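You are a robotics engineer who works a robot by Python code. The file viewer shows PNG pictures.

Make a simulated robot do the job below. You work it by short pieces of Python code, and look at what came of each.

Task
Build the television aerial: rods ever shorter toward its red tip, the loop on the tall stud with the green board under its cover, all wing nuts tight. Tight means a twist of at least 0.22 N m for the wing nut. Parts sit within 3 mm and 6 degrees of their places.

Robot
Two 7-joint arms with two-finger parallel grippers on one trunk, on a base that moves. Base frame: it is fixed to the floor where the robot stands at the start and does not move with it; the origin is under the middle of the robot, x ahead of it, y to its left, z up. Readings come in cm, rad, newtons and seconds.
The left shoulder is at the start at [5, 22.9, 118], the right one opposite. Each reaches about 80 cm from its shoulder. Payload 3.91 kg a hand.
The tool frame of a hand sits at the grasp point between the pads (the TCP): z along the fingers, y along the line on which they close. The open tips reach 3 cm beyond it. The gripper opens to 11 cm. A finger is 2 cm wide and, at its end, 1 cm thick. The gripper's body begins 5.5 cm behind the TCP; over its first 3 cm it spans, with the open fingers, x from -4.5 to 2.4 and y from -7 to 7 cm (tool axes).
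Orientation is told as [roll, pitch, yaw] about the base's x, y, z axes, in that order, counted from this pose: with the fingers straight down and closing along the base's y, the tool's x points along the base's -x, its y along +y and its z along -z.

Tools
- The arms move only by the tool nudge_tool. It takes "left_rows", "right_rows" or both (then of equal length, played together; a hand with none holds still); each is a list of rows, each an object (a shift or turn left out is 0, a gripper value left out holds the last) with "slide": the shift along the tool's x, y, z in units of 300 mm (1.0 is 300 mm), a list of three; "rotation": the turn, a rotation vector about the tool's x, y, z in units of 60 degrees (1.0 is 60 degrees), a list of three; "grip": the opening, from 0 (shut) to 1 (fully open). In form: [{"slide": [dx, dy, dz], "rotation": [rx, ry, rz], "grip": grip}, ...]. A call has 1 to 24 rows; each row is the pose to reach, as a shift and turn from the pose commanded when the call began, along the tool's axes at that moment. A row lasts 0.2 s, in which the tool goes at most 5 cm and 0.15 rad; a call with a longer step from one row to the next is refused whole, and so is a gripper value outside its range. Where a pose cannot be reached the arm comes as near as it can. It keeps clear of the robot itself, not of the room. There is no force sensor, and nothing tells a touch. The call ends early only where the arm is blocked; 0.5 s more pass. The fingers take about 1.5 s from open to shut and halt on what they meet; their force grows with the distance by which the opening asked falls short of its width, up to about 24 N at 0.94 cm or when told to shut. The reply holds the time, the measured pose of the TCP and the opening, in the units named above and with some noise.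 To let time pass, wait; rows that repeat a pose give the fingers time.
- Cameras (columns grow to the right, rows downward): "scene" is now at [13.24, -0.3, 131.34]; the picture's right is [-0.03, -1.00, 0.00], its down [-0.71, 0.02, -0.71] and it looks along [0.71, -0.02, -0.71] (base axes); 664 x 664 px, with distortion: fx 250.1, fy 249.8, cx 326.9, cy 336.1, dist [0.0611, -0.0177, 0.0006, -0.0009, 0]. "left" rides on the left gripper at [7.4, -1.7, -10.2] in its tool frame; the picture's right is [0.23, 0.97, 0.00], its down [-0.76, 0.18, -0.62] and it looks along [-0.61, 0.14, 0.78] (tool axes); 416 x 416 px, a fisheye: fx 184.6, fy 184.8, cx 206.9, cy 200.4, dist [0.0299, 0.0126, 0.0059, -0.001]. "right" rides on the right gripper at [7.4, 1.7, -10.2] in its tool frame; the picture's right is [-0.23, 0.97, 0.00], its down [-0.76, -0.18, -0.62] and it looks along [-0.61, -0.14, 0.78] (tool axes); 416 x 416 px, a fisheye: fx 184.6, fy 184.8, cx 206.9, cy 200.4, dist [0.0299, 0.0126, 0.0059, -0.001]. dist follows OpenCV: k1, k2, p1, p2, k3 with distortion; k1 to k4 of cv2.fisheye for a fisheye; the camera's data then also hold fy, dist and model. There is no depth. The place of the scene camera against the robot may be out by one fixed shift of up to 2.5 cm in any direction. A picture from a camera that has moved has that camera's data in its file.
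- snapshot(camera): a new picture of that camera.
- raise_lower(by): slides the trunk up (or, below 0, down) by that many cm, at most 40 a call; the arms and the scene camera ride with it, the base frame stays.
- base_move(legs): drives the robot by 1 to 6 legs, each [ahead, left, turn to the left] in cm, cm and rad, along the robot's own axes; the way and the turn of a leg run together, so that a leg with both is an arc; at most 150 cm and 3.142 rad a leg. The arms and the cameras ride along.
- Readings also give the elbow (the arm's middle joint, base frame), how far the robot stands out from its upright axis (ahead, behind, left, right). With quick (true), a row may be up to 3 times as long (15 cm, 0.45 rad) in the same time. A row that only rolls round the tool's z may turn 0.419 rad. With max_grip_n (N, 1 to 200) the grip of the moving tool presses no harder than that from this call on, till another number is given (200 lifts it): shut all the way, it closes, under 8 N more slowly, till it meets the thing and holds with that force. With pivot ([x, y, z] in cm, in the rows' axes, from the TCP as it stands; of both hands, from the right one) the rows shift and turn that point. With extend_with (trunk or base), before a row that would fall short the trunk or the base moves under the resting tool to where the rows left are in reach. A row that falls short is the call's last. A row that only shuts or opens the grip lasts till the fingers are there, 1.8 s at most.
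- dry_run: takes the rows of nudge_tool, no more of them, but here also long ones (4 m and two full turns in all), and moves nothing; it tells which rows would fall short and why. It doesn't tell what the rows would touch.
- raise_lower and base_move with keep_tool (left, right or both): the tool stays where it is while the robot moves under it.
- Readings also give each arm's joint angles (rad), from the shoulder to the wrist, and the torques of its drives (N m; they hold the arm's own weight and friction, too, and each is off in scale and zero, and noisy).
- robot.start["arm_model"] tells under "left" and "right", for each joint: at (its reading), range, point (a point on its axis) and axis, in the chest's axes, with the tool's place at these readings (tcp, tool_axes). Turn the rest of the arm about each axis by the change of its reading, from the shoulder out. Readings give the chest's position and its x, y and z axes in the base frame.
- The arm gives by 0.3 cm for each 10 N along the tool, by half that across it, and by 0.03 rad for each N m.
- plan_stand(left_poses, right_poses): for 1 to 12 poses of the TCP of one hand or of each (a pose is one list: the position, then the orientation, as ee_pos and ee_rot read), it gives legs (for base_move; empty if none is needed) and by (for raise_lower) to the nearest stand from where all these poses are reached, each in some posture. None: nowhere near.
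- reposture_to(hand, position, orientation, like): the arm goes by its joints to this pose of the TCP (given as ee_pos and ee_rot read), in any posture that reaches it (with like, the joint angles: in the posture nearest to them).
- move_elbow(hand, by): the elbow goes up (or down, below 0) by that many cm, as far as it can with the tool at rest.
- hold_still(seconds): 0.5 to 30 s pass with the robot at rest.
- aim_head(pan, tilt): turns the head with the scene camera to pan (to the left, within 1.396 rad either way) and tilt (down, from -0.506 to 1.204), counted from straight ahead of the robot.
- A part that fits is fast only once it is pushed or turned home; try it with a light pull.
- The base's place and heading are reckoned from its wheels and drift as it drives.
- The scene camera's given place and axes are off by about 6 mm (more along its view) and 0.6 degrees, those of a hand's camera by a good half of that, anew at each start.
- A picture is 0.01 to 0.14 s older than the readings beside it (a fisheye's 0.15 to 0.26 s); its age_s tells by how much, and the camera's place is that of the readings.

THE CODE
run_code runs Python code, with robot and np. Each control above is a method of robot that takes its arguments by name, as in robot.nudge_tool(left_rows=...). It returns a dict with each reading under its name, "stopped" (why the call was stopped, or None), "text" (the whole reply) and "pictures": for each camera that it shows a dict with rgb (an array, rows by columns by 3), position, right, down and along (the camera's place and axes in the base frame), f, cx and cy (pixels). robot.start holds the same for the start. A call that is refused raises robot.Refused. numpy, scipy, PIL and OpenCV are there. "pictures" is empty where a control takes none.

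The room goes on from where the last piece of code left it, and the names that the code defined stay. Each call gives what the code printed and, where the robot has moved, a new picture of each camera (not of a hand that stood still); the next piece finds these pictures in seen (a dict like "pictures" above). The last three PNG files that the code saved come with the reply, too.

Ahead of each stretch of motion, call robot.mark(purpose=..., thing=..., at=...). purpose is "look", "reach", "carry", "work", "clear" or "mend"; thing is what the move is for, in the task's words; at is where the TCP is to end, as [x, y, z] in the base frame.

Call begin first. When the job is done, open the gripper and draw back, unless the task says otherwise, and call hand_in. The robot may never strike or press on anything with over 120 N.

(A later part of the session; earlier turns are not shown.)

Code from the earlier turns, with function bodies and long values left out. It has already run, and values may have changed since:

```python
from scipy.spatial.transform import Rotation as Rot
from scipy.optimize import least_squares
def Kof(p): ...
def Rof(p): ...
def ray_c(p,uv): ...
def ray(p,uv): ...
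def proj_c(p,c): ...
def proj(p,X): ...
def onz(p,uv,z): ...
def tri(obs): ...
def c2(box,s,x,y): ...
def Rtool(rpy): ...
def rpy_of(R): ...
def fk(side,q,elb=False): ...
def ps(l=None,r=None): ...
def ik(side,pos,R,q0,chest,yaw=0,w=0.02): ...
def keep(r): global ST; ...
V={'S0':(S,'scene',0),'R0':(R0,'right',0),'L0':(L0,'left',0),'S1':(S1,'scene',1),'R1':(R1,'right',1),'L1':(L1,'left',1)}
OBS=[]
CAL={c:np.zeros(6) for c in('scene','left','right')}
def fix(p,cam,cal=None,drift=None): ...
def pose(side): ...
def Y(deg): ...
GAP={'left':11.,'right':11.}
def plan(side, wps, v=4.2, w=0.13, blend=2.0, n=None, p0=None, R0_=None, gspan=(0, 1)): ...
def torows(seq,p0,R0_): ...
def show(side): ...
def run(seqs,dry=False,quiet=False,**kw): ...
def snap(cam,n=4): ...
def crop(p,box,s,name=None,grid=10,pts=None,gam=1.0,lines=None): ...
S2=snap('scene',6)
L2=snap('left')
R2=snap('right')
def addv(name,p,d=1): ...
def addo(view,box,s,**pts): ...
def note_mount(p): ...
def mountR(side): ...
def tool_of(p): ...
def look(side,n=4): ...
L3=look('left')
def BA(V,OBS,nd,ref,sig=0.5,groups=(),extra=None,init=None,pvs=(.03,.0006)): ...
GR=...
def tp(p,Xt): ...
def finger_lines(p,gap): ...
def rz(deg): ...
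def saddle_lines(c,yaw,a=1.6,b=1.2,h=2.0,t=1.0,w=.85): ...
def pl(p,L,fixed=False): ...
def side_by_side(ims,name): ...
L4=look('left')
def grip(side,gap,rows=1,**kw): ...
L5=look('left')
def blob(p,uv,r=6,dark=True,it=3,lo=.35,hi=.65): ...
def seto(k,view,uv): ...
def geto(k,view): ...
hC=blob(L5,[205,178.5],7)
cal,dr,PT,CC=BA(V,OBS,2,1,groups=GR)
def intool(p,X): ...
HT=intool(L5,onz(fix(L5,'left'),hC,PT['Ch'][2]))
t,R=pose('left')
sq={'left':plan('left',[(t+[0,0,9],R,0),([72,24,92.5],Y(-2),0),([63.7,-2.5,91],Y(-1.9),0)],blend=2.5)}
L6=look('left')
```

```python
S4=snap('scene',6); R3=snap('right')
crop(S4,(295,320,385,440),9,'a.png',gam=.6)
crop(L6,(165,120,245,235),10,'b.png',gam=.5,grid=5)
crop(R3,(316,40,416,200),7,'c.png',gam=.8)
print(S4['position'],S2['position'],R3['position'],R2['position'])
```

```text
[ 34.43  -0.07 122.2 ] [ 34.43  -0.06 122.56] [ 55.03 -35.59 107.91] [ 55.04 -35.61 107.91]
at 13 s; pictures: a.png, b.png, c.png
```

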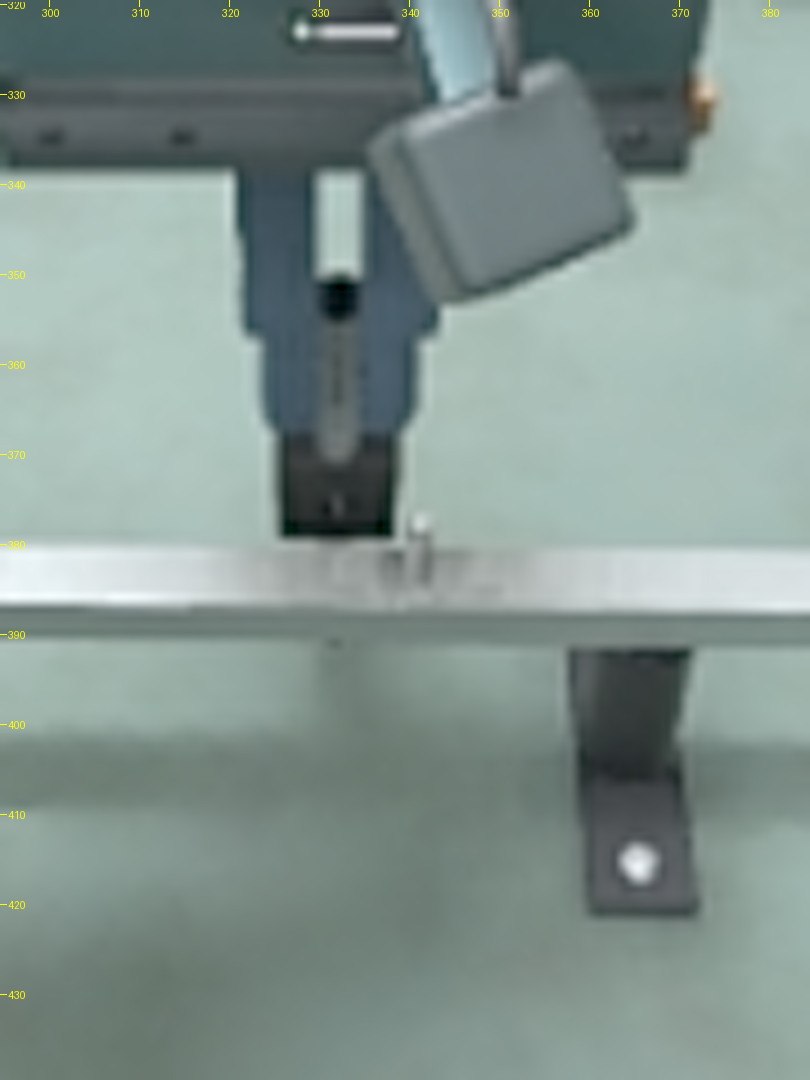

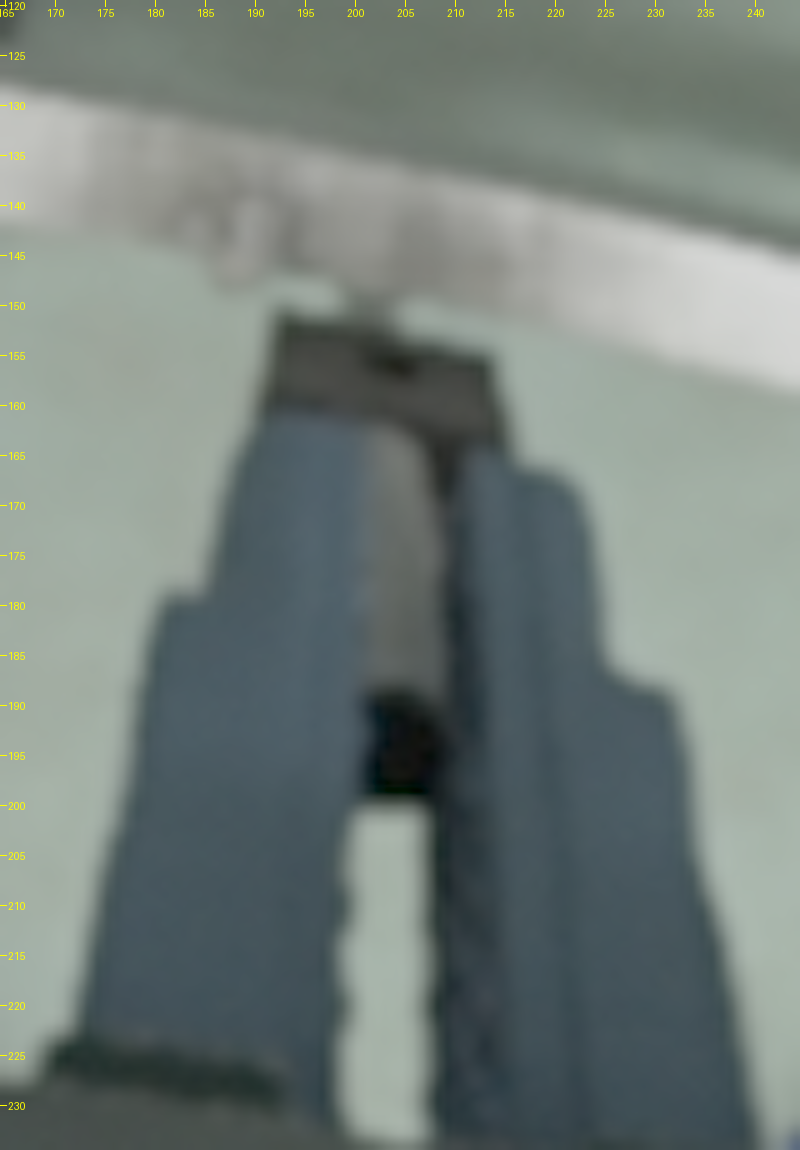

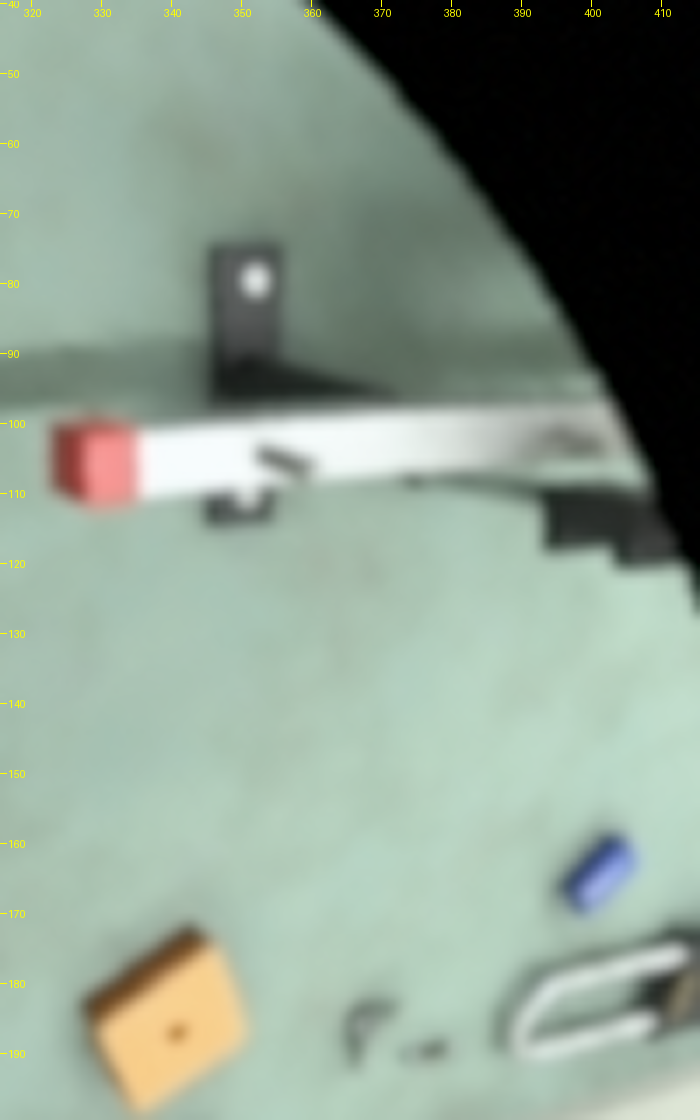

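```python
for p_,R_,g_ in sq['left']: print(p_,np.degrees(rpy_of(R_)),g_)
qS=fix(S4,'scene');qL=fix(L6,'left');qR=fix(R3,'right')
top=tri([(qS,c2((295,320),9,338,297)),(qL,c2((165,120),10,400,740))]); print('top cap',top,intool(L6,top[0]))
low=tri([(qS,c2((295,320),9,335,640)),(qR,c2((316,40),7,415,482))]); print('low cap',low,intool(L6,low[0]))
hol=tri([(qS,c2((295,320),9,338,503)),(qL,c2((165,120),10,390,362))]); print('hole',hol,intool(L6,hol[0]))
for k in ('n1','n2','D0','D1','looph','cover','t1','t2','t3','t4','t5'): print(k,proj(qS,PT[k]))
crop(S4,(120,300,440,430),4,'a.png',gam=.7,pts=[proj(qS,PT[k]) for k in ('n1','n2','D0','D1','looph','t1','t2','t3','t4','t5','n4','n5','n6')],grid=20)
```

```text
[76.301 34.484 80.474] [ 0.048  0.112 -3.043] 0.0
[76.293 34.464 83.512] [ 0.048  0.112 -3.043] 0.0
[76.077 33.937 87.181] [ 0.048  0.112 -3.043] 0.0
[75.111 31.583 89.457] [ 0.035  0.082 -2.765] 0.0
[73.7   28.137 90.892] [ 0.019  0.044 -2.412] 0.0
[72.284 24.537 92.   ] [ 0.003  0.006 -2.059] 0.0
[70.994 20.762 92.278] [ 0.     0.    -1.988] 0.0
[69.774 16.892 92.097] [ 0.     0.    -1.973] 0.0
[68.559 13.014 91.878] [ 0.     0.    -1.959] 0.0
[67.344  9.135 91.659] [ 0.     0.    -1.944] 0.0
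[66.129  5.257 91.439] [ 0.     0.    -1.929] 0.0
[64.915  1.378 91.22 ] [ 0.     0.    -1.915] 0.0
[64.004 -1.53  91.055] [ 0.     0.    -1.904] 0.0
[63.7 -2.5 91. ] [ 0.   0.  -1.9] 0.0
top cap (array([63.187, -2.654, 91.804]), [[0.0, 0.0], [0.0, 0.1]]) [ 0.622 -0.106 -0.767]
low cap (array([66.615, -2.821, 75.865]), [[-0.3, -1.2], [-0.5, -1.1]]) [-2.76  -0.11  15.183]
hole (array([64.029, -2.721, 84.513]), [[-0.2, -0.1], [-0.4, -0.3]]) [-0.199 -0.124  6.526]
n1 [147.662 400.466]
n2 [214.856 334.32 ]
D0 [136.187 369.379]
D1 [174.33  315.803]
looph [243.322 314.011]
cover [360.61  327.022]
t1 [183.914 377.175]
t2 [234.831 371.631]
t3 [289.338 377.232]
t4 [341.327 377.816]
t5 [396.206 378.366]
at 13 s; pictures: a.png
```

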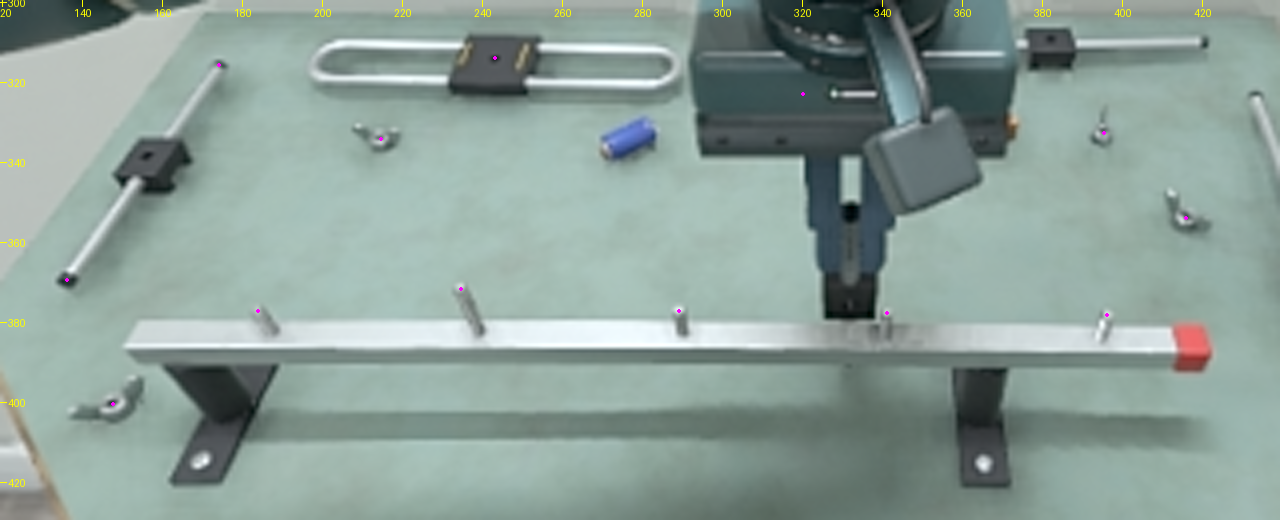

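```python
def Ry(d): return Rot.from_euler('y',d,degrees=True).as_matrix()
psi=55;u=np.array([np.cos(np.radians(psi)),np.sin(np.radians(psi)),0]);E=np.array([69.8,-5,75.4]);Pv=np.array([.31,0,1.0])
def laypose(th,tau,dz=0):
    R=Y(psi)@Ry(tau);s,c=np.sin(np.radians(th)),np.cos(np.radians(th))
    return E+u*13.05*s+[0,0,.5*s+13.05*c+dz]-R@Pv,R,0
t,R=pose('left')
w=[(t+[2.5,0,1.5],R,0),laypose(28,38,1.5)]
sq={'left':plan('left',w,v=3,w=.11,blend=1)}
Lw=np.array([-1.93,0,13.85])
for p_,R_,g in sq['left']: print(p_,p_+R_@Lw)
r=run(sq,dry=True)
seq2=[laypose(th,38*(1-(th-28)/54)) for th in np.linspace(28,81,12)]
r=run({'left':[sq['left'][-1]]+seq2},dry=True)
```

```text
[64.439 -2.57  91.411] [66.41  -2.678 77.567]
[66.07  -2.53  92.293] [68.039 -2.638 78.449]
[66.998 -2.271 92.238] [68.201 -2.63  78.311]
[67.679 -1.971 91.94 ] [68.138 -2.648 77.98 ]
[68.36  -1.672 91.642] [68.105 -2.729 77.7  ]
[69.041 -1.373 91.343] [68.11  -2.87  77.471]
[69.722 -1.073 91.045] [68.161 -3.065 77.292]
[70.403 -0.774 90.747] [68.265 -3.308 77.161]
[71.084 -0.474 90.448] [68.429 -3.593 77.077]
[71.765 -0.175 90.15 ] [68.659 -3.914 77.038]
[72.445  0.124 89.851] [68.959 -4.263 77.039]
[73.126  0.424 89.553] [69.335 -4.633 77.079]
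[73.637  0.648 89.329] [69.668 -4.919 77.131]
[73.807  0.723 89.254] [69.789 -5.016 77.152]
14 every row is in reach
13 every row is in reach
at 13 s; pictures: scene
```

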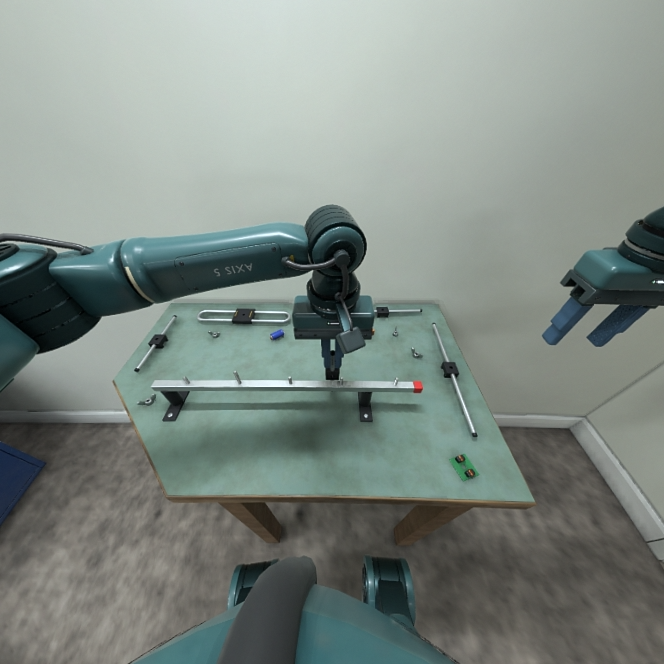

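```python
robot.mark(purpose="mend",thing="shortest rod",at=[76.9,5.1,78.9])
r=run(sq); L7=look('left'); S5=snap('scene')
crop(L7,(150,100,260,235),7,'a.png',gam=.6,pts=proj(fix(L7,'left'),tp(L7,[[.62,-.1,-.77],[-.2,-.1,6.53],[-1.89,-.1,13.6]])))
crop(S5,(280,290,390,400),8,'b.png',gam=.6,pts=proj(fix(S5,'scene'),tp(L7,[[.62,-.1,-.77],[-.2,-.1,6.53],[-1.89,-.1,13.6]])))
```

```text
left [73.88, 0.9, 89.47] [ 0.4  38.27 55.46] gap 0.72 q [1.347, 0.209, -1.262, 0.944, -1.234, 1.587, -1.459] tq [15.87, -0.37, 5.01, 1.63, 0.7, -0.03, 0.19] elb [56.15, 27.88, 102.58]
t 16.2 rows 14 chest [21.25, 0.12, 108.88]
left tool from cam [73.769  0.839 89.436] [ 0.284 38.328 55.484]
at 16 s; pictures: scene, left, a.png, b.png
```

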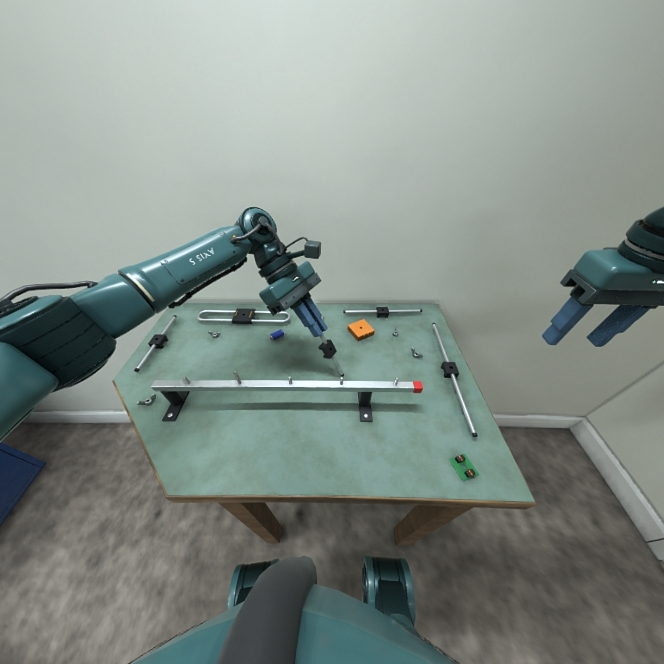

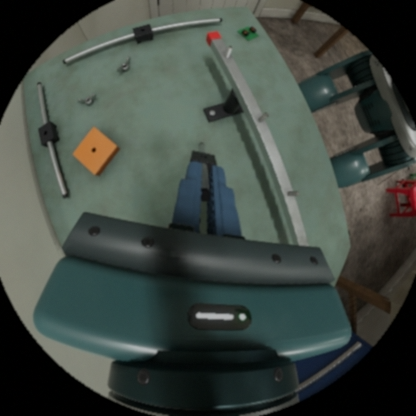

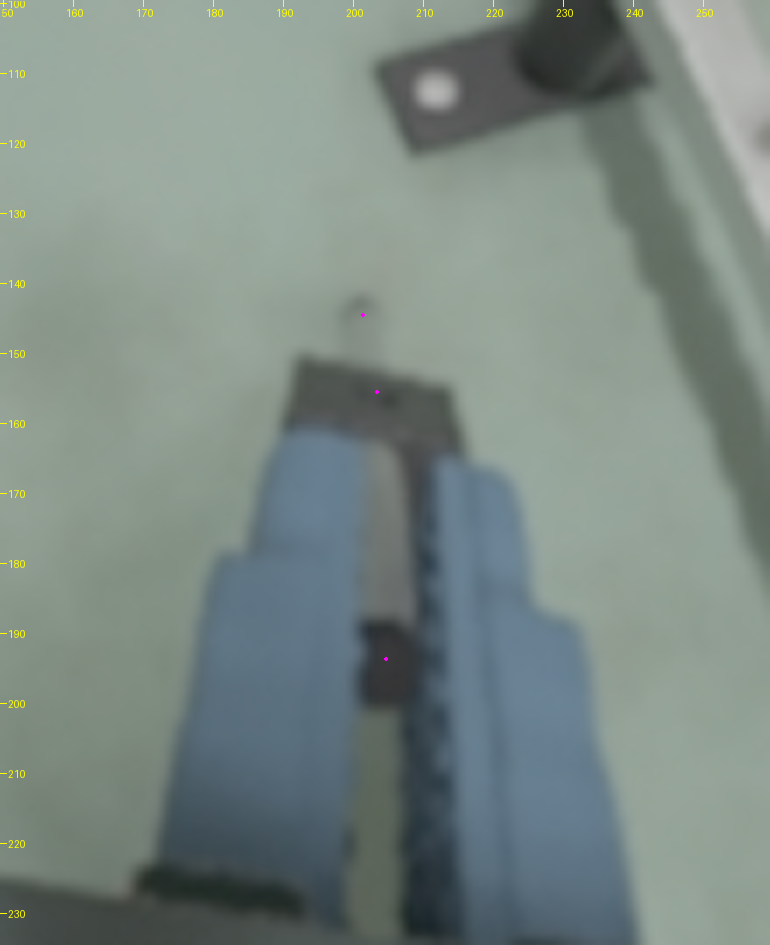

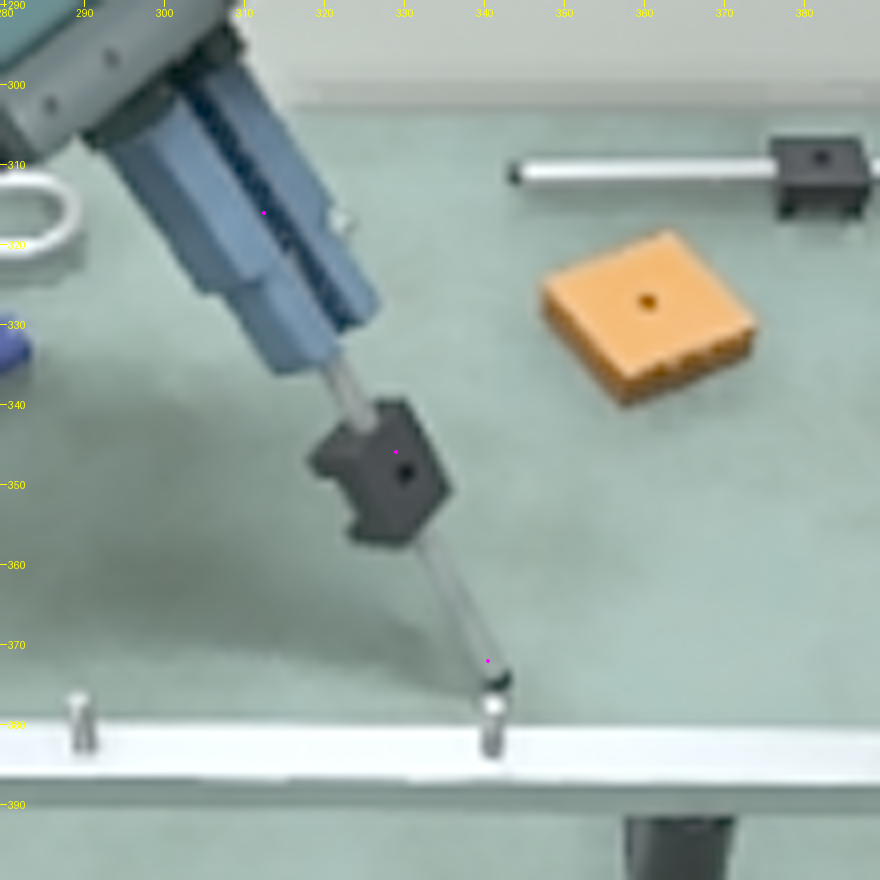

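```python
qS=fix(S5,'scene');qL=fix(L7,'left')
for nm,a,b in (('hole',(406,472),(385,396)),('low',(497,680),(360,312)),('corner+x-y',(452,489),(300,356)),('corner+y',(408,546),(450,388)),('step+y',(243,281),(581,625)),('tip -y outer',(380,305),(285,432)),('tip +y inner',(338,352),(441,456)),('tip +y outer',(305,370),(513,470))):
    X,res=tri([(qS,c2((280,290),8,*a)),(qL,c2((150,100),7,*b))]); print(nm,X,intool(L7,X),res)
g=.72
def fbox(g,zt=3,w=1,th=1):
    L=[]
    for s in (-1,1):
        a,b=s*g/2,s*(g/2+th)
        L+=[[[w,a,zt],[w,b,zt],[-w,b,zt],[-w,a,zt],[w,a,zt]]]+[[[x,y,zt],[x,y,0]] for x in(-w,w) for y in(a,b)]
    return L
bx=(295,305,340,350)
side_by_side([crop(S5,bx,15,gam=.7,grid=5),crop(S5,bx,15,gam=.7,grid=5,lines=pl(S5,[tp(L7,l) for l in fbox(g)]))],'a.png')
```

```text
hole [71.425 -2.527 83.607] [-0.398 -0.011  7.117] [[-0.6, 0.1], [-0.6, -1.1]]
low [69.727 -5.152 76.879] [-2.118 -0.135 14.332] [[-0.0, 0.0], [-0.0, -0.1]]
corner+x-y [72.084 -3.807 82.167] [-0.756 -1.286  8.662] [[-0.5, 0.1], [-0.5, -0.8]]
corner+y [70.115 -2.506 82.192] [-0.706  1.073  8.681] [[-0.8, 0.1], [-0.7, -1.4]]
step+y [71.934  1.253 89.953] [0.869 1.747 0.036] [[-0.0, -0.0], [-0.0, -0.1]]
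tip -y outer [73.492 -1.954 87.619] [ 0.802 -1.369  2.943] [[-0.4, 0.1], [-0.5, -0.9]]
tip +y inner [71.95  -0.958 87.516] [0.779 0.466 3.066] [[-0.0, 0.0], [-0.0, -0.1]]
tip +y outer [71.258 -0.318 87.614] [0.734 1.399 2.91 ] [[0.8, -0.1], [0.9, 1.8]]
at 16 s; pictures: a.png
```

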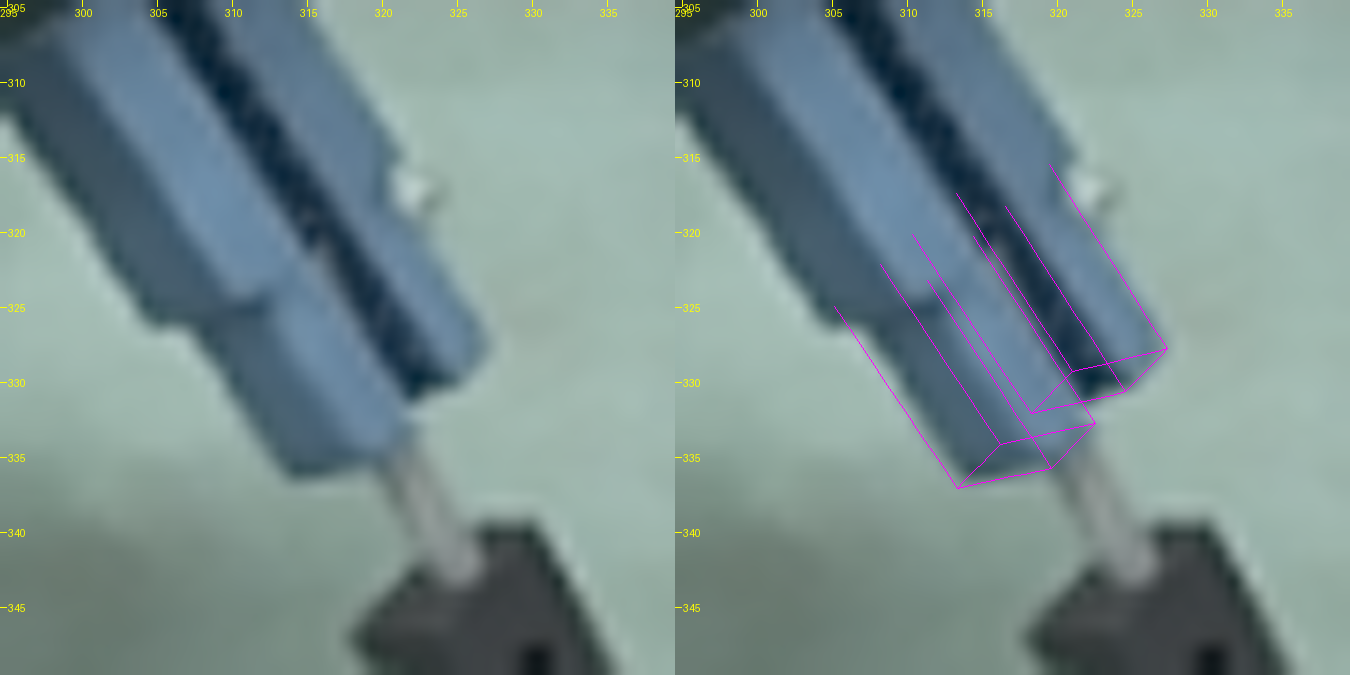

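```python
Pv=np.array([.15,0,1.45]);E=np.array([69.68,-5.2,75.4])
def laypose(th,tau,dz=0):
    R=Y(psi)@Ry(tau);s,c=np.sin(np.radians(th)),np.cos(np.radians(th))
    return E+u*13.3*s+[0,0,.5*s+13.3*c+dz]-R@Pv,R,0
ths=[28,30,34,39,44,49,54,59,64,69,73,77,80,82,83]
seq2=[laypose(28,38,.6)]+[laypose(th,38*(1-(th-28)/55)) for th in ths]
for s_ in seq2: print(s_[0])
r=run({'left':seq2}); L8=look('left'); S6=snap('scene')
crop(L8,(140,20,290,235),5,'a.png',gam=.6)
crop(S6,(270,310,360,400),10,'b.png',gam=.6)
```

```text
[73.841  0.743 89.028]
[73.841  0.743 88.428]
[74.059  1.054 88.242]
[74.481  1.656 87.826]
[74.976  2.363 87.225]
[75.433  3.016 86.539]
[75.848  3.608 85.773]
[76.217  4.136 84.933]
[76.539  4.595 84.025]
[76.809  4.982 83.058]
[77.026  5.292 82.037]
[77.161  5.484 81.188]
[77.259  5.624 80.314]
[77.309  5.695 79.646]
[77.33   5.726 79.194]
[77.338  5.736 78.967]
left [77.33, 5.69, 79.02] [-0.11 -0.11 54.77] gap 0.71 q [1.374, 0.173, -1.593, 1.012, -1.709, 1.419, -1.337] tq [14.7, 0.87, 4.51, 0.41, -0.07, 0.09, 0.21] elb [56.29, 26.68, 102.76]
t 19.7 rows 16 chest [21.23, 0.12, 108.88]
left tool from cam [77.434  5.654 79.008] [-0.111 -0.01  54.912]
at 20 s; pictures: scene, left, a.png, b.png
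```

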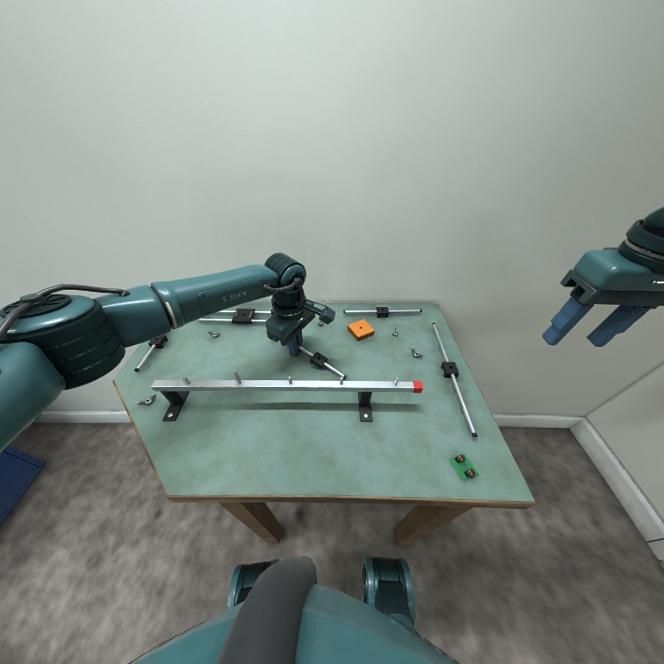

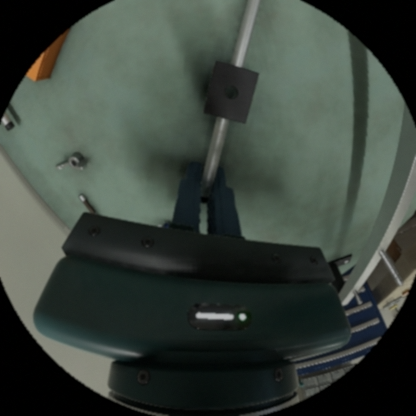

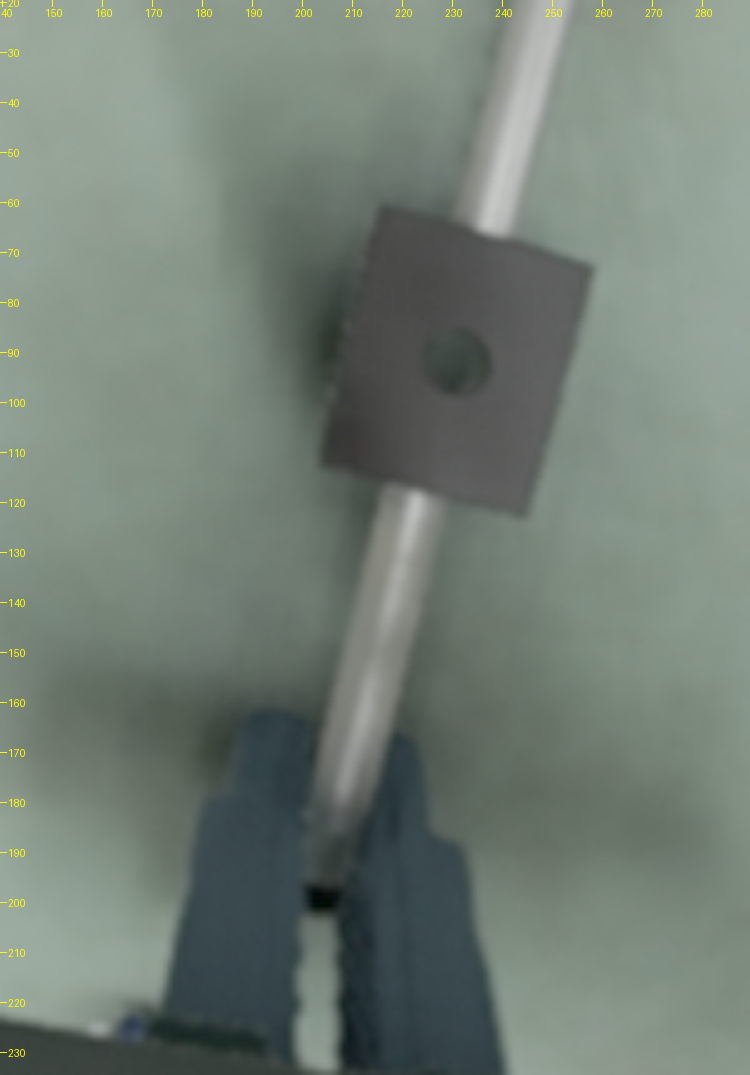

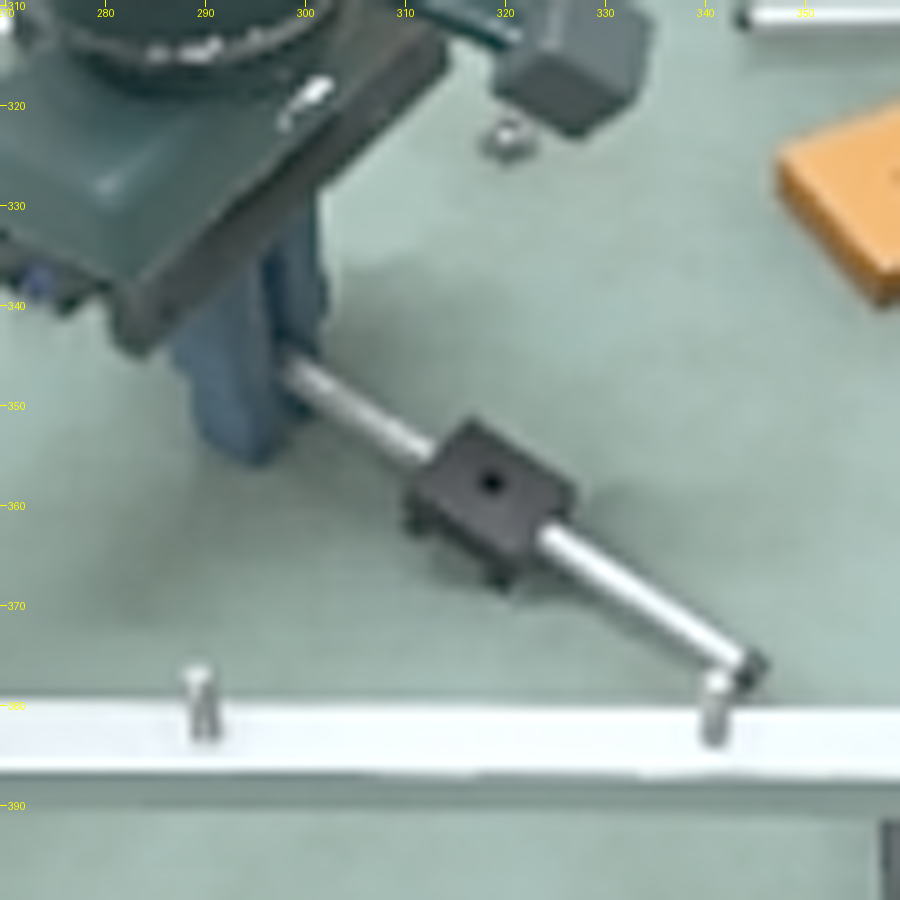

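```python
r=grip('left',4.2); L9=look('left'); S7=snap('scene',6)
crop(L9,(190,50,275,135),11,'a.png',gam=.7,grid=5)
crop(S7,(300,342,340,378),24,'b.png',gam=.5,grid=5)
```

```text
left [77.66, 5.67, 79.0] [-0.17 -0.11 54.83] gap 4.14 q [1.374, 0.168, -1.592, 1.004, -1.709, 1.417, -1.342] tq [13.55, -0.16, 3.94, 0.48, 0.27, 0.43, 0.19] elb [56.44, 26.49, 102.75]
left tool from cam [77.481  5.67  78.997] [-0.112 -0.082 54.831]
at 20 s; pictures: scene, left, a.png, b.png
```

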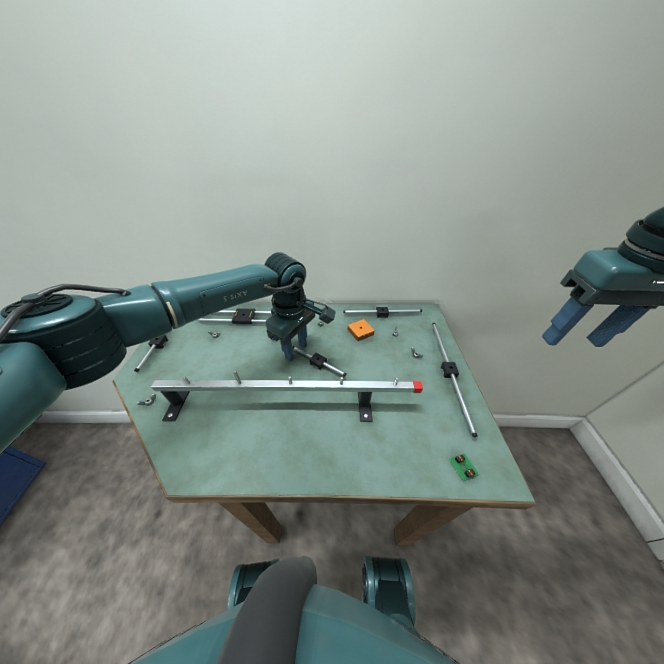

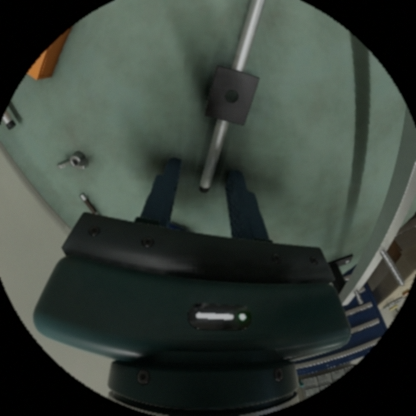

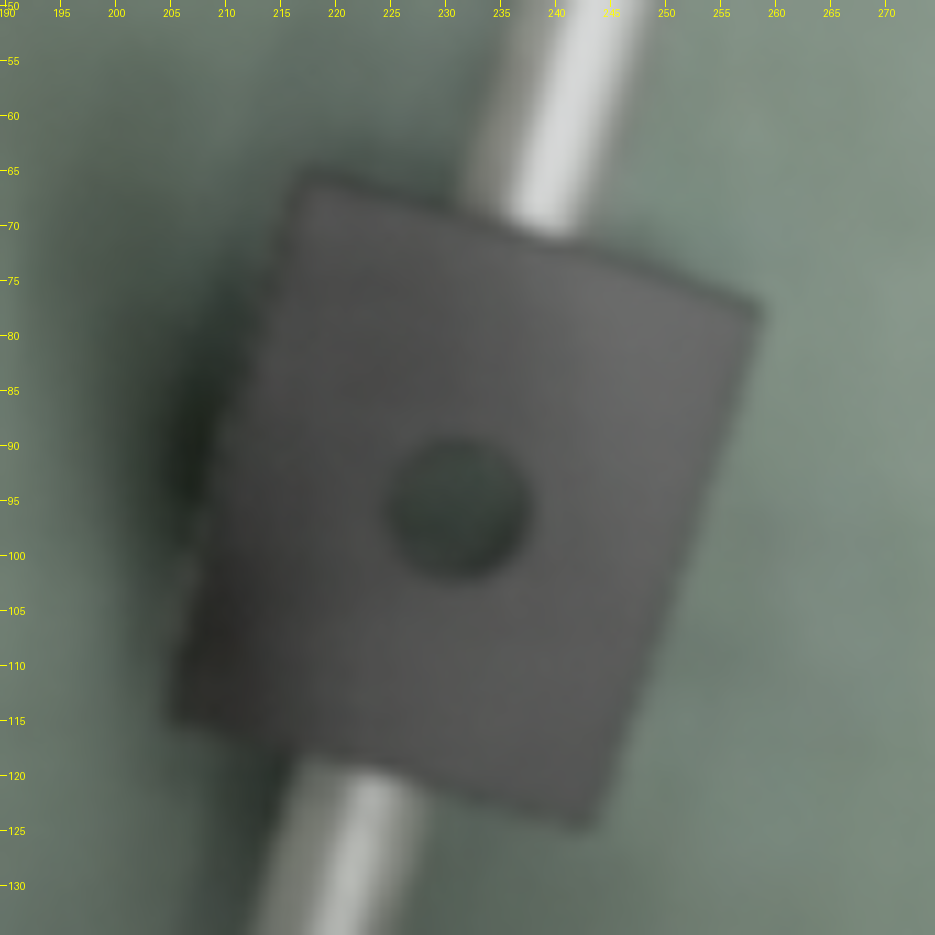

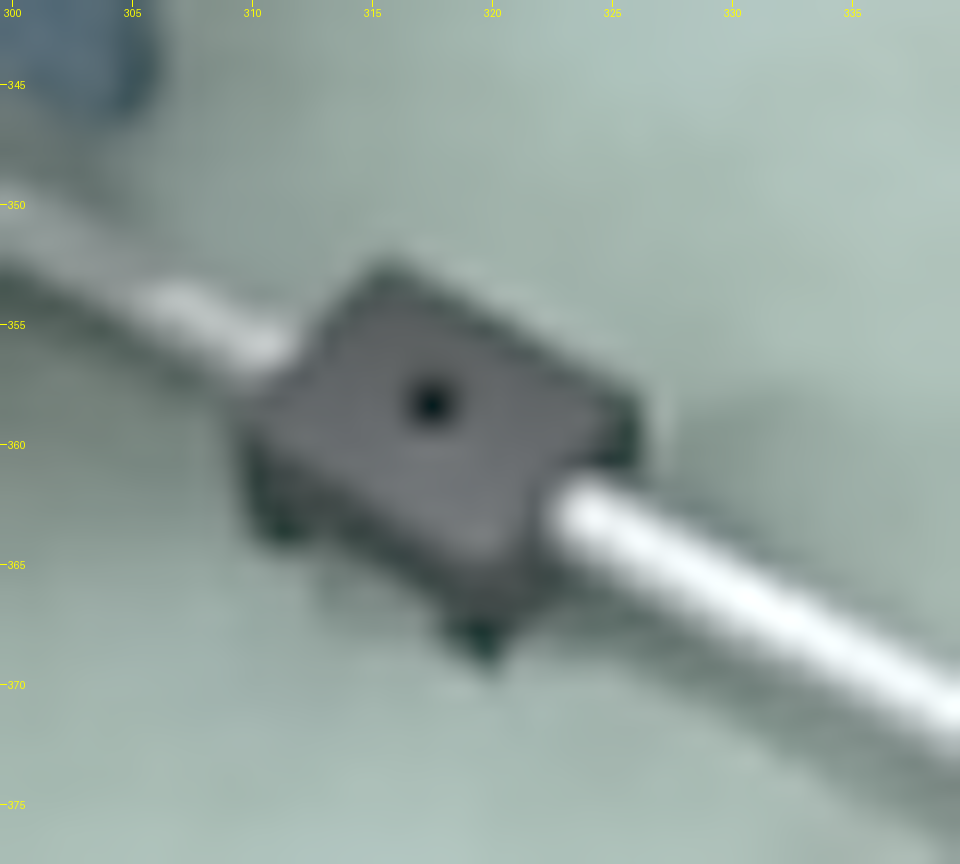

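```python
addv('L9',L9);addv('S7',S7);addv('L7',L7);addv('L6',L6);addv('R3',R3)
addo('L9',(190,50),11,Eh=(459,508),E0=(299,162),E1=(768,305),E2=(595,835),E3=(161,722))
addo('S7',(300,342),24,Eh=(433,402),E0=(637,392),E1=(490,563),E2=(236,415),E3=(386,252))
crop(L7,(25,5,305,210),4.5,'a.png',gam=.7,pts=proj(fix(L7,'left'),np.array(list(PT.values()))))
crop(L6,(30,50,400,260),4,'b.png',gam=.7,pts=proj(fix(L6,'left'),np.array(list(PT.values()))),grid=20)
```

```text
at 20 s; pictures: a.png, b.png
```

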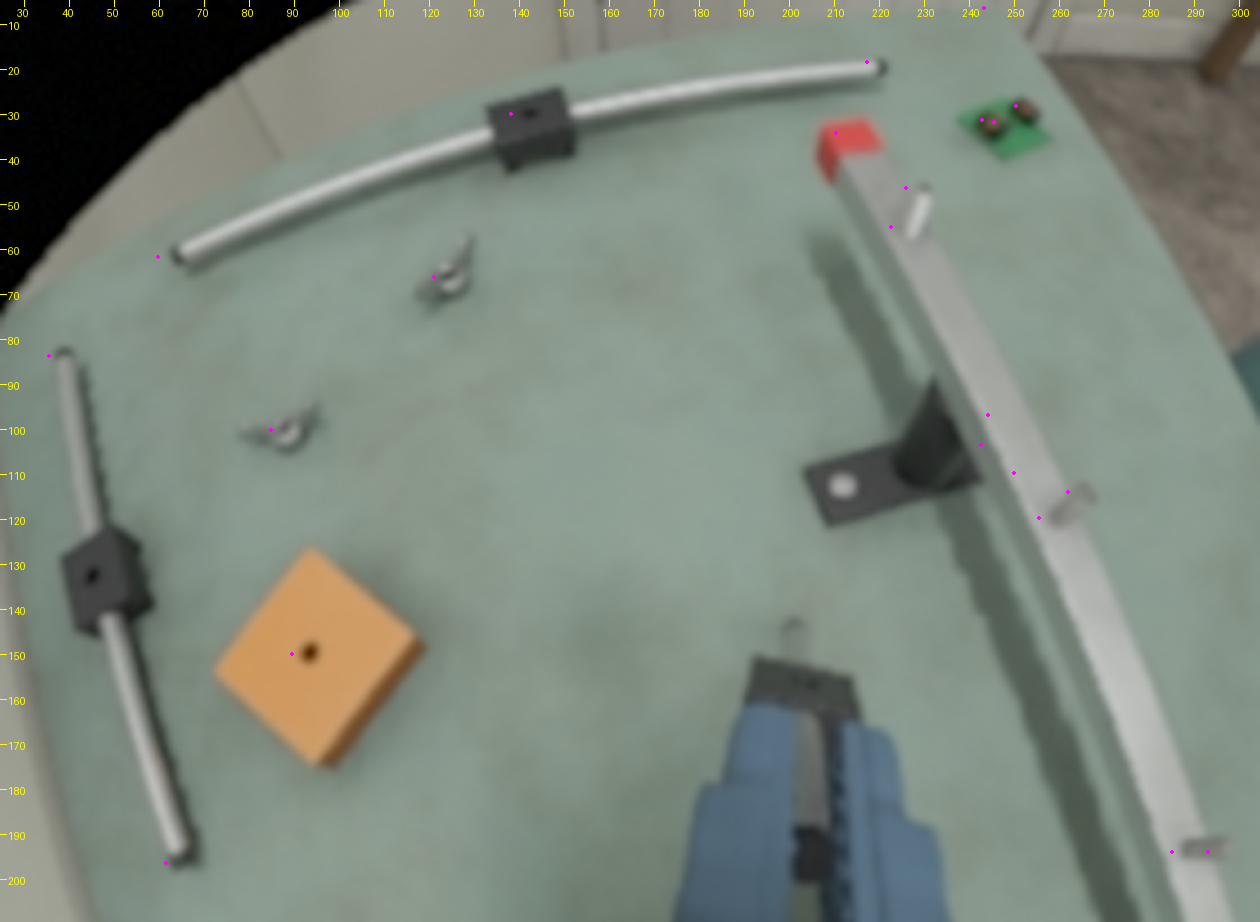

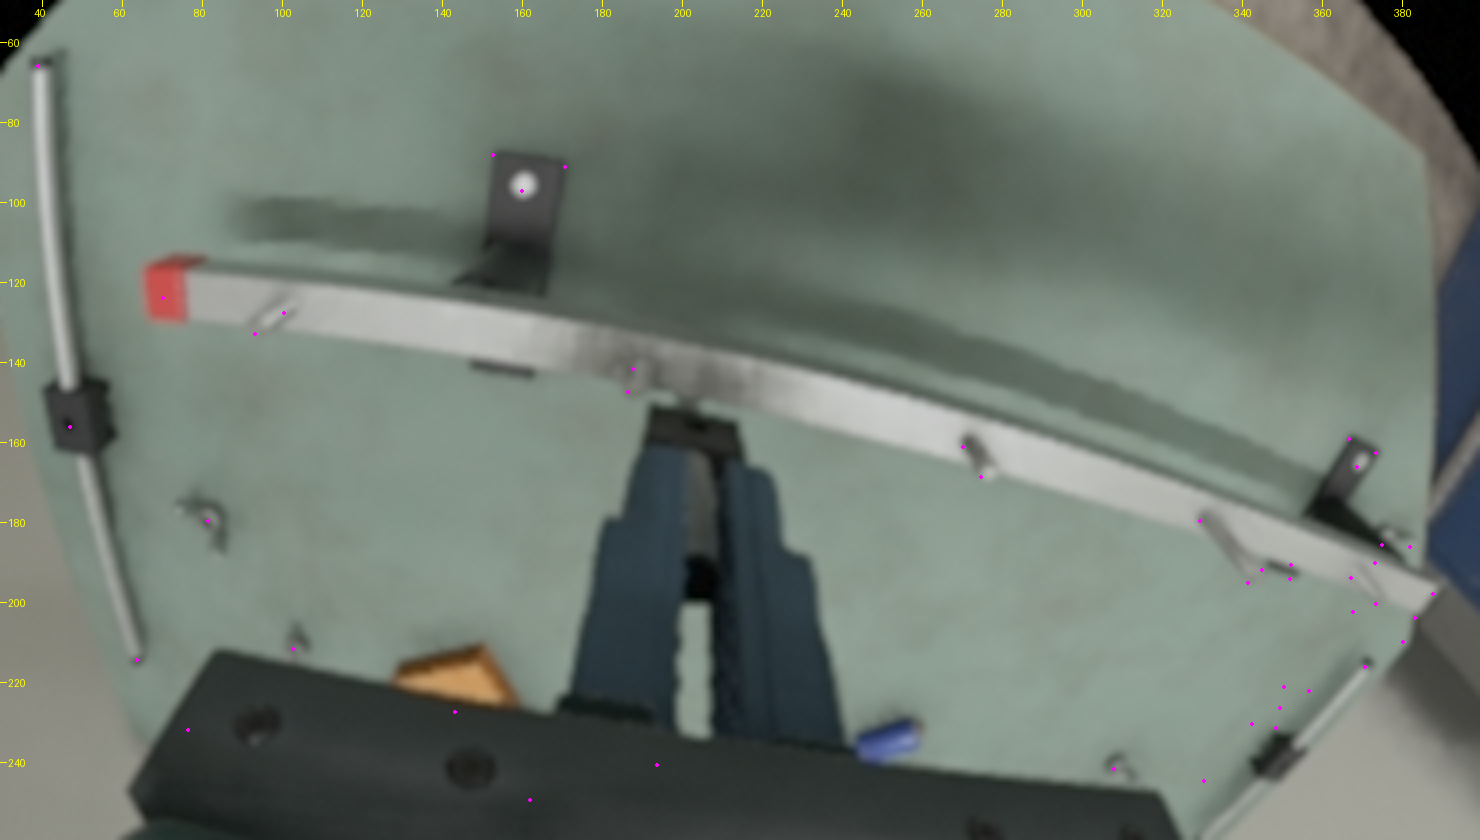

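```python
addo('L7',(25,5),4.5,A1=(181,256),A0=(880,68),Ah=(529,113),n5=(449,277),n6=(288,430),B1=(64,354),B0=(182,859),cover=(309,653),screwR2=(842,486),red=(853,136),t5=(926,189),b5=(912,235),t4=(1086,494),b4=(1057,518),t3=(1221,848),b3=(1188,850),coil1=(992,123),coil2=(1024,108),Bh=(92,576))
addo('L6',(30,50),4,screwR=(524,185),footR0=(566,160),footR1=(496,150),red=(166,294),t5=(256,326),b5=(287,305),t3=(989,472),b3=(970,441),t2=(1250,572),b2=(1207,517),screwL=(1361,461),D0=(1367,662),A0=(41,63),A1=(138,658),Ah=(68,423),n5=(210,517),n2=(1118,765))
addo('S2',(190,300),6,Bh=(1156,65))
def resect(v,PT):
    p=fix(V[v][0],V[v][1]); ob=[(k,uv) for k,w,uv in OBS if w==v and k in PT]
    X=np.array([PT[k] for k,_ in ob]);U=np.array([uv for _,uv in ob]); R=Rof(p)
    def f(x): return (proj_c(p,(X-p['position']-x[:3])@(Rot.from_rotvec(x[3:]).as_matrix()@R))-U).ravel()
    s=least_squares(f,np.zeros(6)); print(v,len(ob),'dpos',s.x[:3],'drot',s.x[3:],'rms0',np.sqrt(np.mean(f(np.zeros(6))**2)).round(2),'rms',np.sqrt(np.mean(s.fun**2)).round(2))
for v in ('L1','L2','L3','L4','L6','L7','R1','R2','S2'): resect(v,PT)
print(L7['age_s'],L9['age_s'],L7['position'],L7['sd'])
print(np.abs(seen['left']['rgb'].astype(float)-L9['rgb']).mean(), seen['left']['position'],L9['position'])
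for p in (L2,L3,L4,L6,L7,L8,L9):
    st=p['st']; q=np.array(st['left_joint angles']); a,b=fk('left',q); C=np.array(st['chest axes']).T
    t,R=tool_of(p); print('fk-cam',C@a+st['chest position']-t,Rot.from_matrix(C@b@R.T).as_rotvec(),'read-cam',st['left_ee_pos']-t,Rot.from_matrix(Rtool(st['left_ee_rot'])@R.T).as_rotvec())
```

```text
L1 28 dpos [ 0.03   0.075 -0.079] drot [-0.002 -0.002  0.   ] rms0 0.4 rms 0.31
L2 26 dpos [-0.079 -0.009  0.044] drot [ 0.001 -0.     0.001] rms0 0.49 rms 0.23
L3 15 dpos [0.119 0.004 0.102] drot [ 0.     0.003 -0.002] rms0 0.67 rms 0.15
L4 13 dpos [-0.045 -0.028 -0.091] drot [0. 0. 0.] rms0 0.7 rms 0.2
L6 17 dpos [ 0.205 -0.113  0.023] drot [ 0.002 -0.001 -0.002] rms0 1.25 rms 0.42
L7 17 dpos [ 0.495 -0.053  0.119] drot [-0.004 -0.002  0.001] rms0 2.65 rms 0.48
R1 28 dpos [ 0.005 -0.135  0.004] drot [ 0.004 -0.001 -0.001] rms0 0.41 rms 0.26
R2 18 dpos [0.083 0.218 0.134] drot [-0.008  0.004  0.001] rms0 0.47 rms 0.25
S2 27 dpos [-0.003 -0.063  0.029] drot [0.001 0.001 0.   ] rms0 0.25 rms 0.24
0.196 0.205 [ 75.52   0.26 102.02] [0. 0. 0.]
5.616634210891272 [74.6  -1.37 89.19] [74.6  -1.37 89.19]
fk-cam [-0.091  0.059  0.015] [ 0.002  0.    -0.   ] read-cam [-0.001  0.105  0.183] [-0.    -0.001  0.001]
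fk-cam [-0.049  0.099  0.016] [-0.002 -0.001 -0.001] read-cam [0.004 0.01  0.015] [-0.001  0.001 -0.001]
fk-cam [-0.119  0.024 -0.043] [-0.001  0.001 -0.001] read-cam [-0.055 -0.003 -0.02 ] [0.    0.001 0.   ]
fk-cam [ 0.188 -0.075  0.115] [ 0.    -0.001  0.001] read-cam [ 0.181 -0.029  0.039] [-0.001  0.001 -0.   ]
fk-cam [ 0.09  -0.123 -0.016] [-0.     0.001  0.001] read-cam [0.106 0.06  0.035] [ 0.002  0.001 -0.002]
fk-cam [0.116 0.086 0.057] [ 0.001 -0.002  0.   ] read-cam [-0.105  0.036  0.012] [ 0.001 -0.001 -0.002]
fk-cam [ 0.192 -0.047  0.077] [-0.002 -0.002 -0.   ] read-cam [ 0.179 -0.     0.003] [-0.    -0.001  0.   ]
at 20 s; pictures: none, as the robot has not moved
```

```python
GR=[['b1','b2','b3','b4','b5','boomE0','boomE1'],['t1','t3','t4','t5'],['screwL','screwR','screwL2','screwR2'],['footL0','footL1','footL2','footL3','footR0','footR1'],['A0','A1','B0','B1','C0','C1','D0','D1'],['Cc0','Cc1','Cc2','Cc3','Ch','Ah','Bh','Eh','E0','E1','E2','E3'],['n1','n2','n4','n5','n6'],['cornerL','cornerFR']]
# scene views at the same stand share the static points
for k,v,uv in list(OBS):
    if v=='S1' and k in('screwR','screwL','t4','t5','red','A0','A1','Ah','n5','n6','board','footR0','footR1'):
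        if k in('screwR','screwL'): seto(k,'S7',blob(S7,uv+[0,-1],3,False))
for k,r_ in (('cover',3),('Ah',3)): seto(k,'S7',blob(S7,proj(fix(S7,'scene'),PT[k]),r_,True))
cal,dr,PT,CC=BA(V,OBS,2,1,groups=GR,pvs=(.07,.001)); CAL.update(cal); print(cal)
for v in V:
    a=fix(V[v][0],V[v][1],drift=dr[V[v][2]]); print(v,CC[v]['position']-a['position'],Rot.from_matrix(Rof(CC[v])@Rof(a).T).as_rotvec())
for k,v in PT.items(): print(k,v)
print([np.linalg.norm(PT['E%d'%i]-PT['E%d'%((i+1)%4)]) for i in range(4)])
```

```text
rms 0.2708816451361033 [('t5', 'L1', array([-1.3,  0.2]))]
sd cal [0.153 0.158 0.17  0.002 0.002 0.002 0.101 0.103 0.134 0.002 0.001 0.002 0.137 0.124 0.166 0.002 0.002 0.002]
{'scene': array([ 1.228, -1.519,  1.327, -0.002, -0.003,  0.002]), 'left': array([ 0.08 , -0.166, -0.196, -0.004,  0.004,  0.001]), 'right': array([-0.308,  0.03 , -0.425, -0.003, -0.   ,  0.005])}
S0 [ 0.005 -0.016  0.003] [-0.  0. -0.]
R0 [ 0.016 -0.012  0.041] [-0. -0.  0.]
L0 [-0.017  0.03   0.012] [0. 0. 0.]
S1 [ 0.007 -0.002 -0.013] [-0.  0.  0.]
R1 [ 0.052 -0.014  0.035] [ 0.001 -0.001 -0.001]
L1 [ 0.036  0.092 -0.034] [-0.    -0.     0.001]
S2 [-0.018 -0.001  0.008] [0. 0. 0.]
L2 [-0.1   -0.006  0.043] [0. 0. 0.]
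R2 [-0.103  0.012 -0.075] [-0.001  0.001  0.   ]
L3 [ 0.03  -0.014  0.071] [ 0. -0. -0.]
L4 [-0.09  -0.041 -0.075] [-0.  0. -0.]
L9 [ 0.022 -0.046 -0.025] [-0. -0. -0.]
S7 [0.012 0.015 0.002] [ 0. -0.  0.]
L7 [ 0.019  0.004 -0.027] [ 0. -0.  0.]
L6 [0.09  0.012 0.015] [ 0.001 -0.    -0.001]
R3 [0. 0. 0.] [0. 0. 0.]
A0 [ 55.804 -28.144  77.135]
A1 [ 85.229 -30.452  77.14 ]
Ah [ 70.493 -29.305  77.654]
B0 [91.035 -7.177 77.142]
B1 [ 90.859 -28.83   77.138]
Bh [ 91.034 -17.957  77.65 ]
C0 [68.636 34.728 77.138]
C1 [83.167 33.967 77.137]
Cc0 [74.215 33.165 77.648]
Cc1 [74.203 35.613 77.653]
Cc2 [77.384 35.521 77.65 ]
Cc3 [77.287 33.034 77.65 ]
Ch [75.821 34.363 77.649]
D0 [72.072 39.9   77.136]
D1 [90.177 39.065 77.138]
E0 [73.737 -1.892 77.651]
E1 [71.639 -0.391 77.651]
E2 [73.474  2.206 77.653]
E3 [75.564  0.708 77.651]
Eh [73.601  0.157 77.652]
b1 [64.194 23.962 82.823]
b2 [63.818 14.556 82.831]
b3 [63.501  5.067 82.831]
b4 [63.189 -4.47  82.831]
b5 [ 62.797 -14.371  82.826]
board [ 50.952 -24.601  76.01 ]
boomE0 [63.669 30.413 82.822]
boomE1 [65.111 30.457 82.823]
coil1 [ 52.012 -24.273  76.607]
coil2 [ 49.813 -24.998  76.595]
cornerFR [ 46.176 -33.658  75.339]
cornerL [70.728 45.044 75.34 ]
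cover [ 84.041 -11.069  77.483]
footL0 [60.418 29.942 75.975]
footL1 [60.348 27.546 75.968]
footL2 [68.33  27.252 75.973]
footL3 [68.398 29.696 75.973]
footR0 [59.108 -8.06  75.974]
footR1 [ 59.006 -10.467  75.973]
looph [89.895 20.522 77.682]
n1 [64.647 34.375 76.346]
n1w0 [65.452 33.399 77.274]
n1w1 [63.879 35.338 77.273]
n2 [83.457 26.709 76.346]
n4 [87.166 -0.521 76.346]
n5 [ 75.491 -23.448  76.342]
n6 [ 82.815 -20.103  76.34 ]
red [ 62.664 -18.626  82.76 ]
screwL [61.352 28.748 76.345]
screwL2 [67.401 28.519 76.346]
screwR [60.034 -9.282 76.348]
t1 [64.157 23.954 84.546]
t2 [63.935 14.517 86.004]
t3 [63.549  5.06  84.541]
t4 [63.15  -4.436 84.544]
t5 [ 62.8   -14.402  84.541]
[np.float64(2.579021454115949), np.float64(3.179727183836399), np.float64(2.5715079356365655), np.float64(3.178342826812511)]
at 20 s; pictures: none, as the robot has not moved
```

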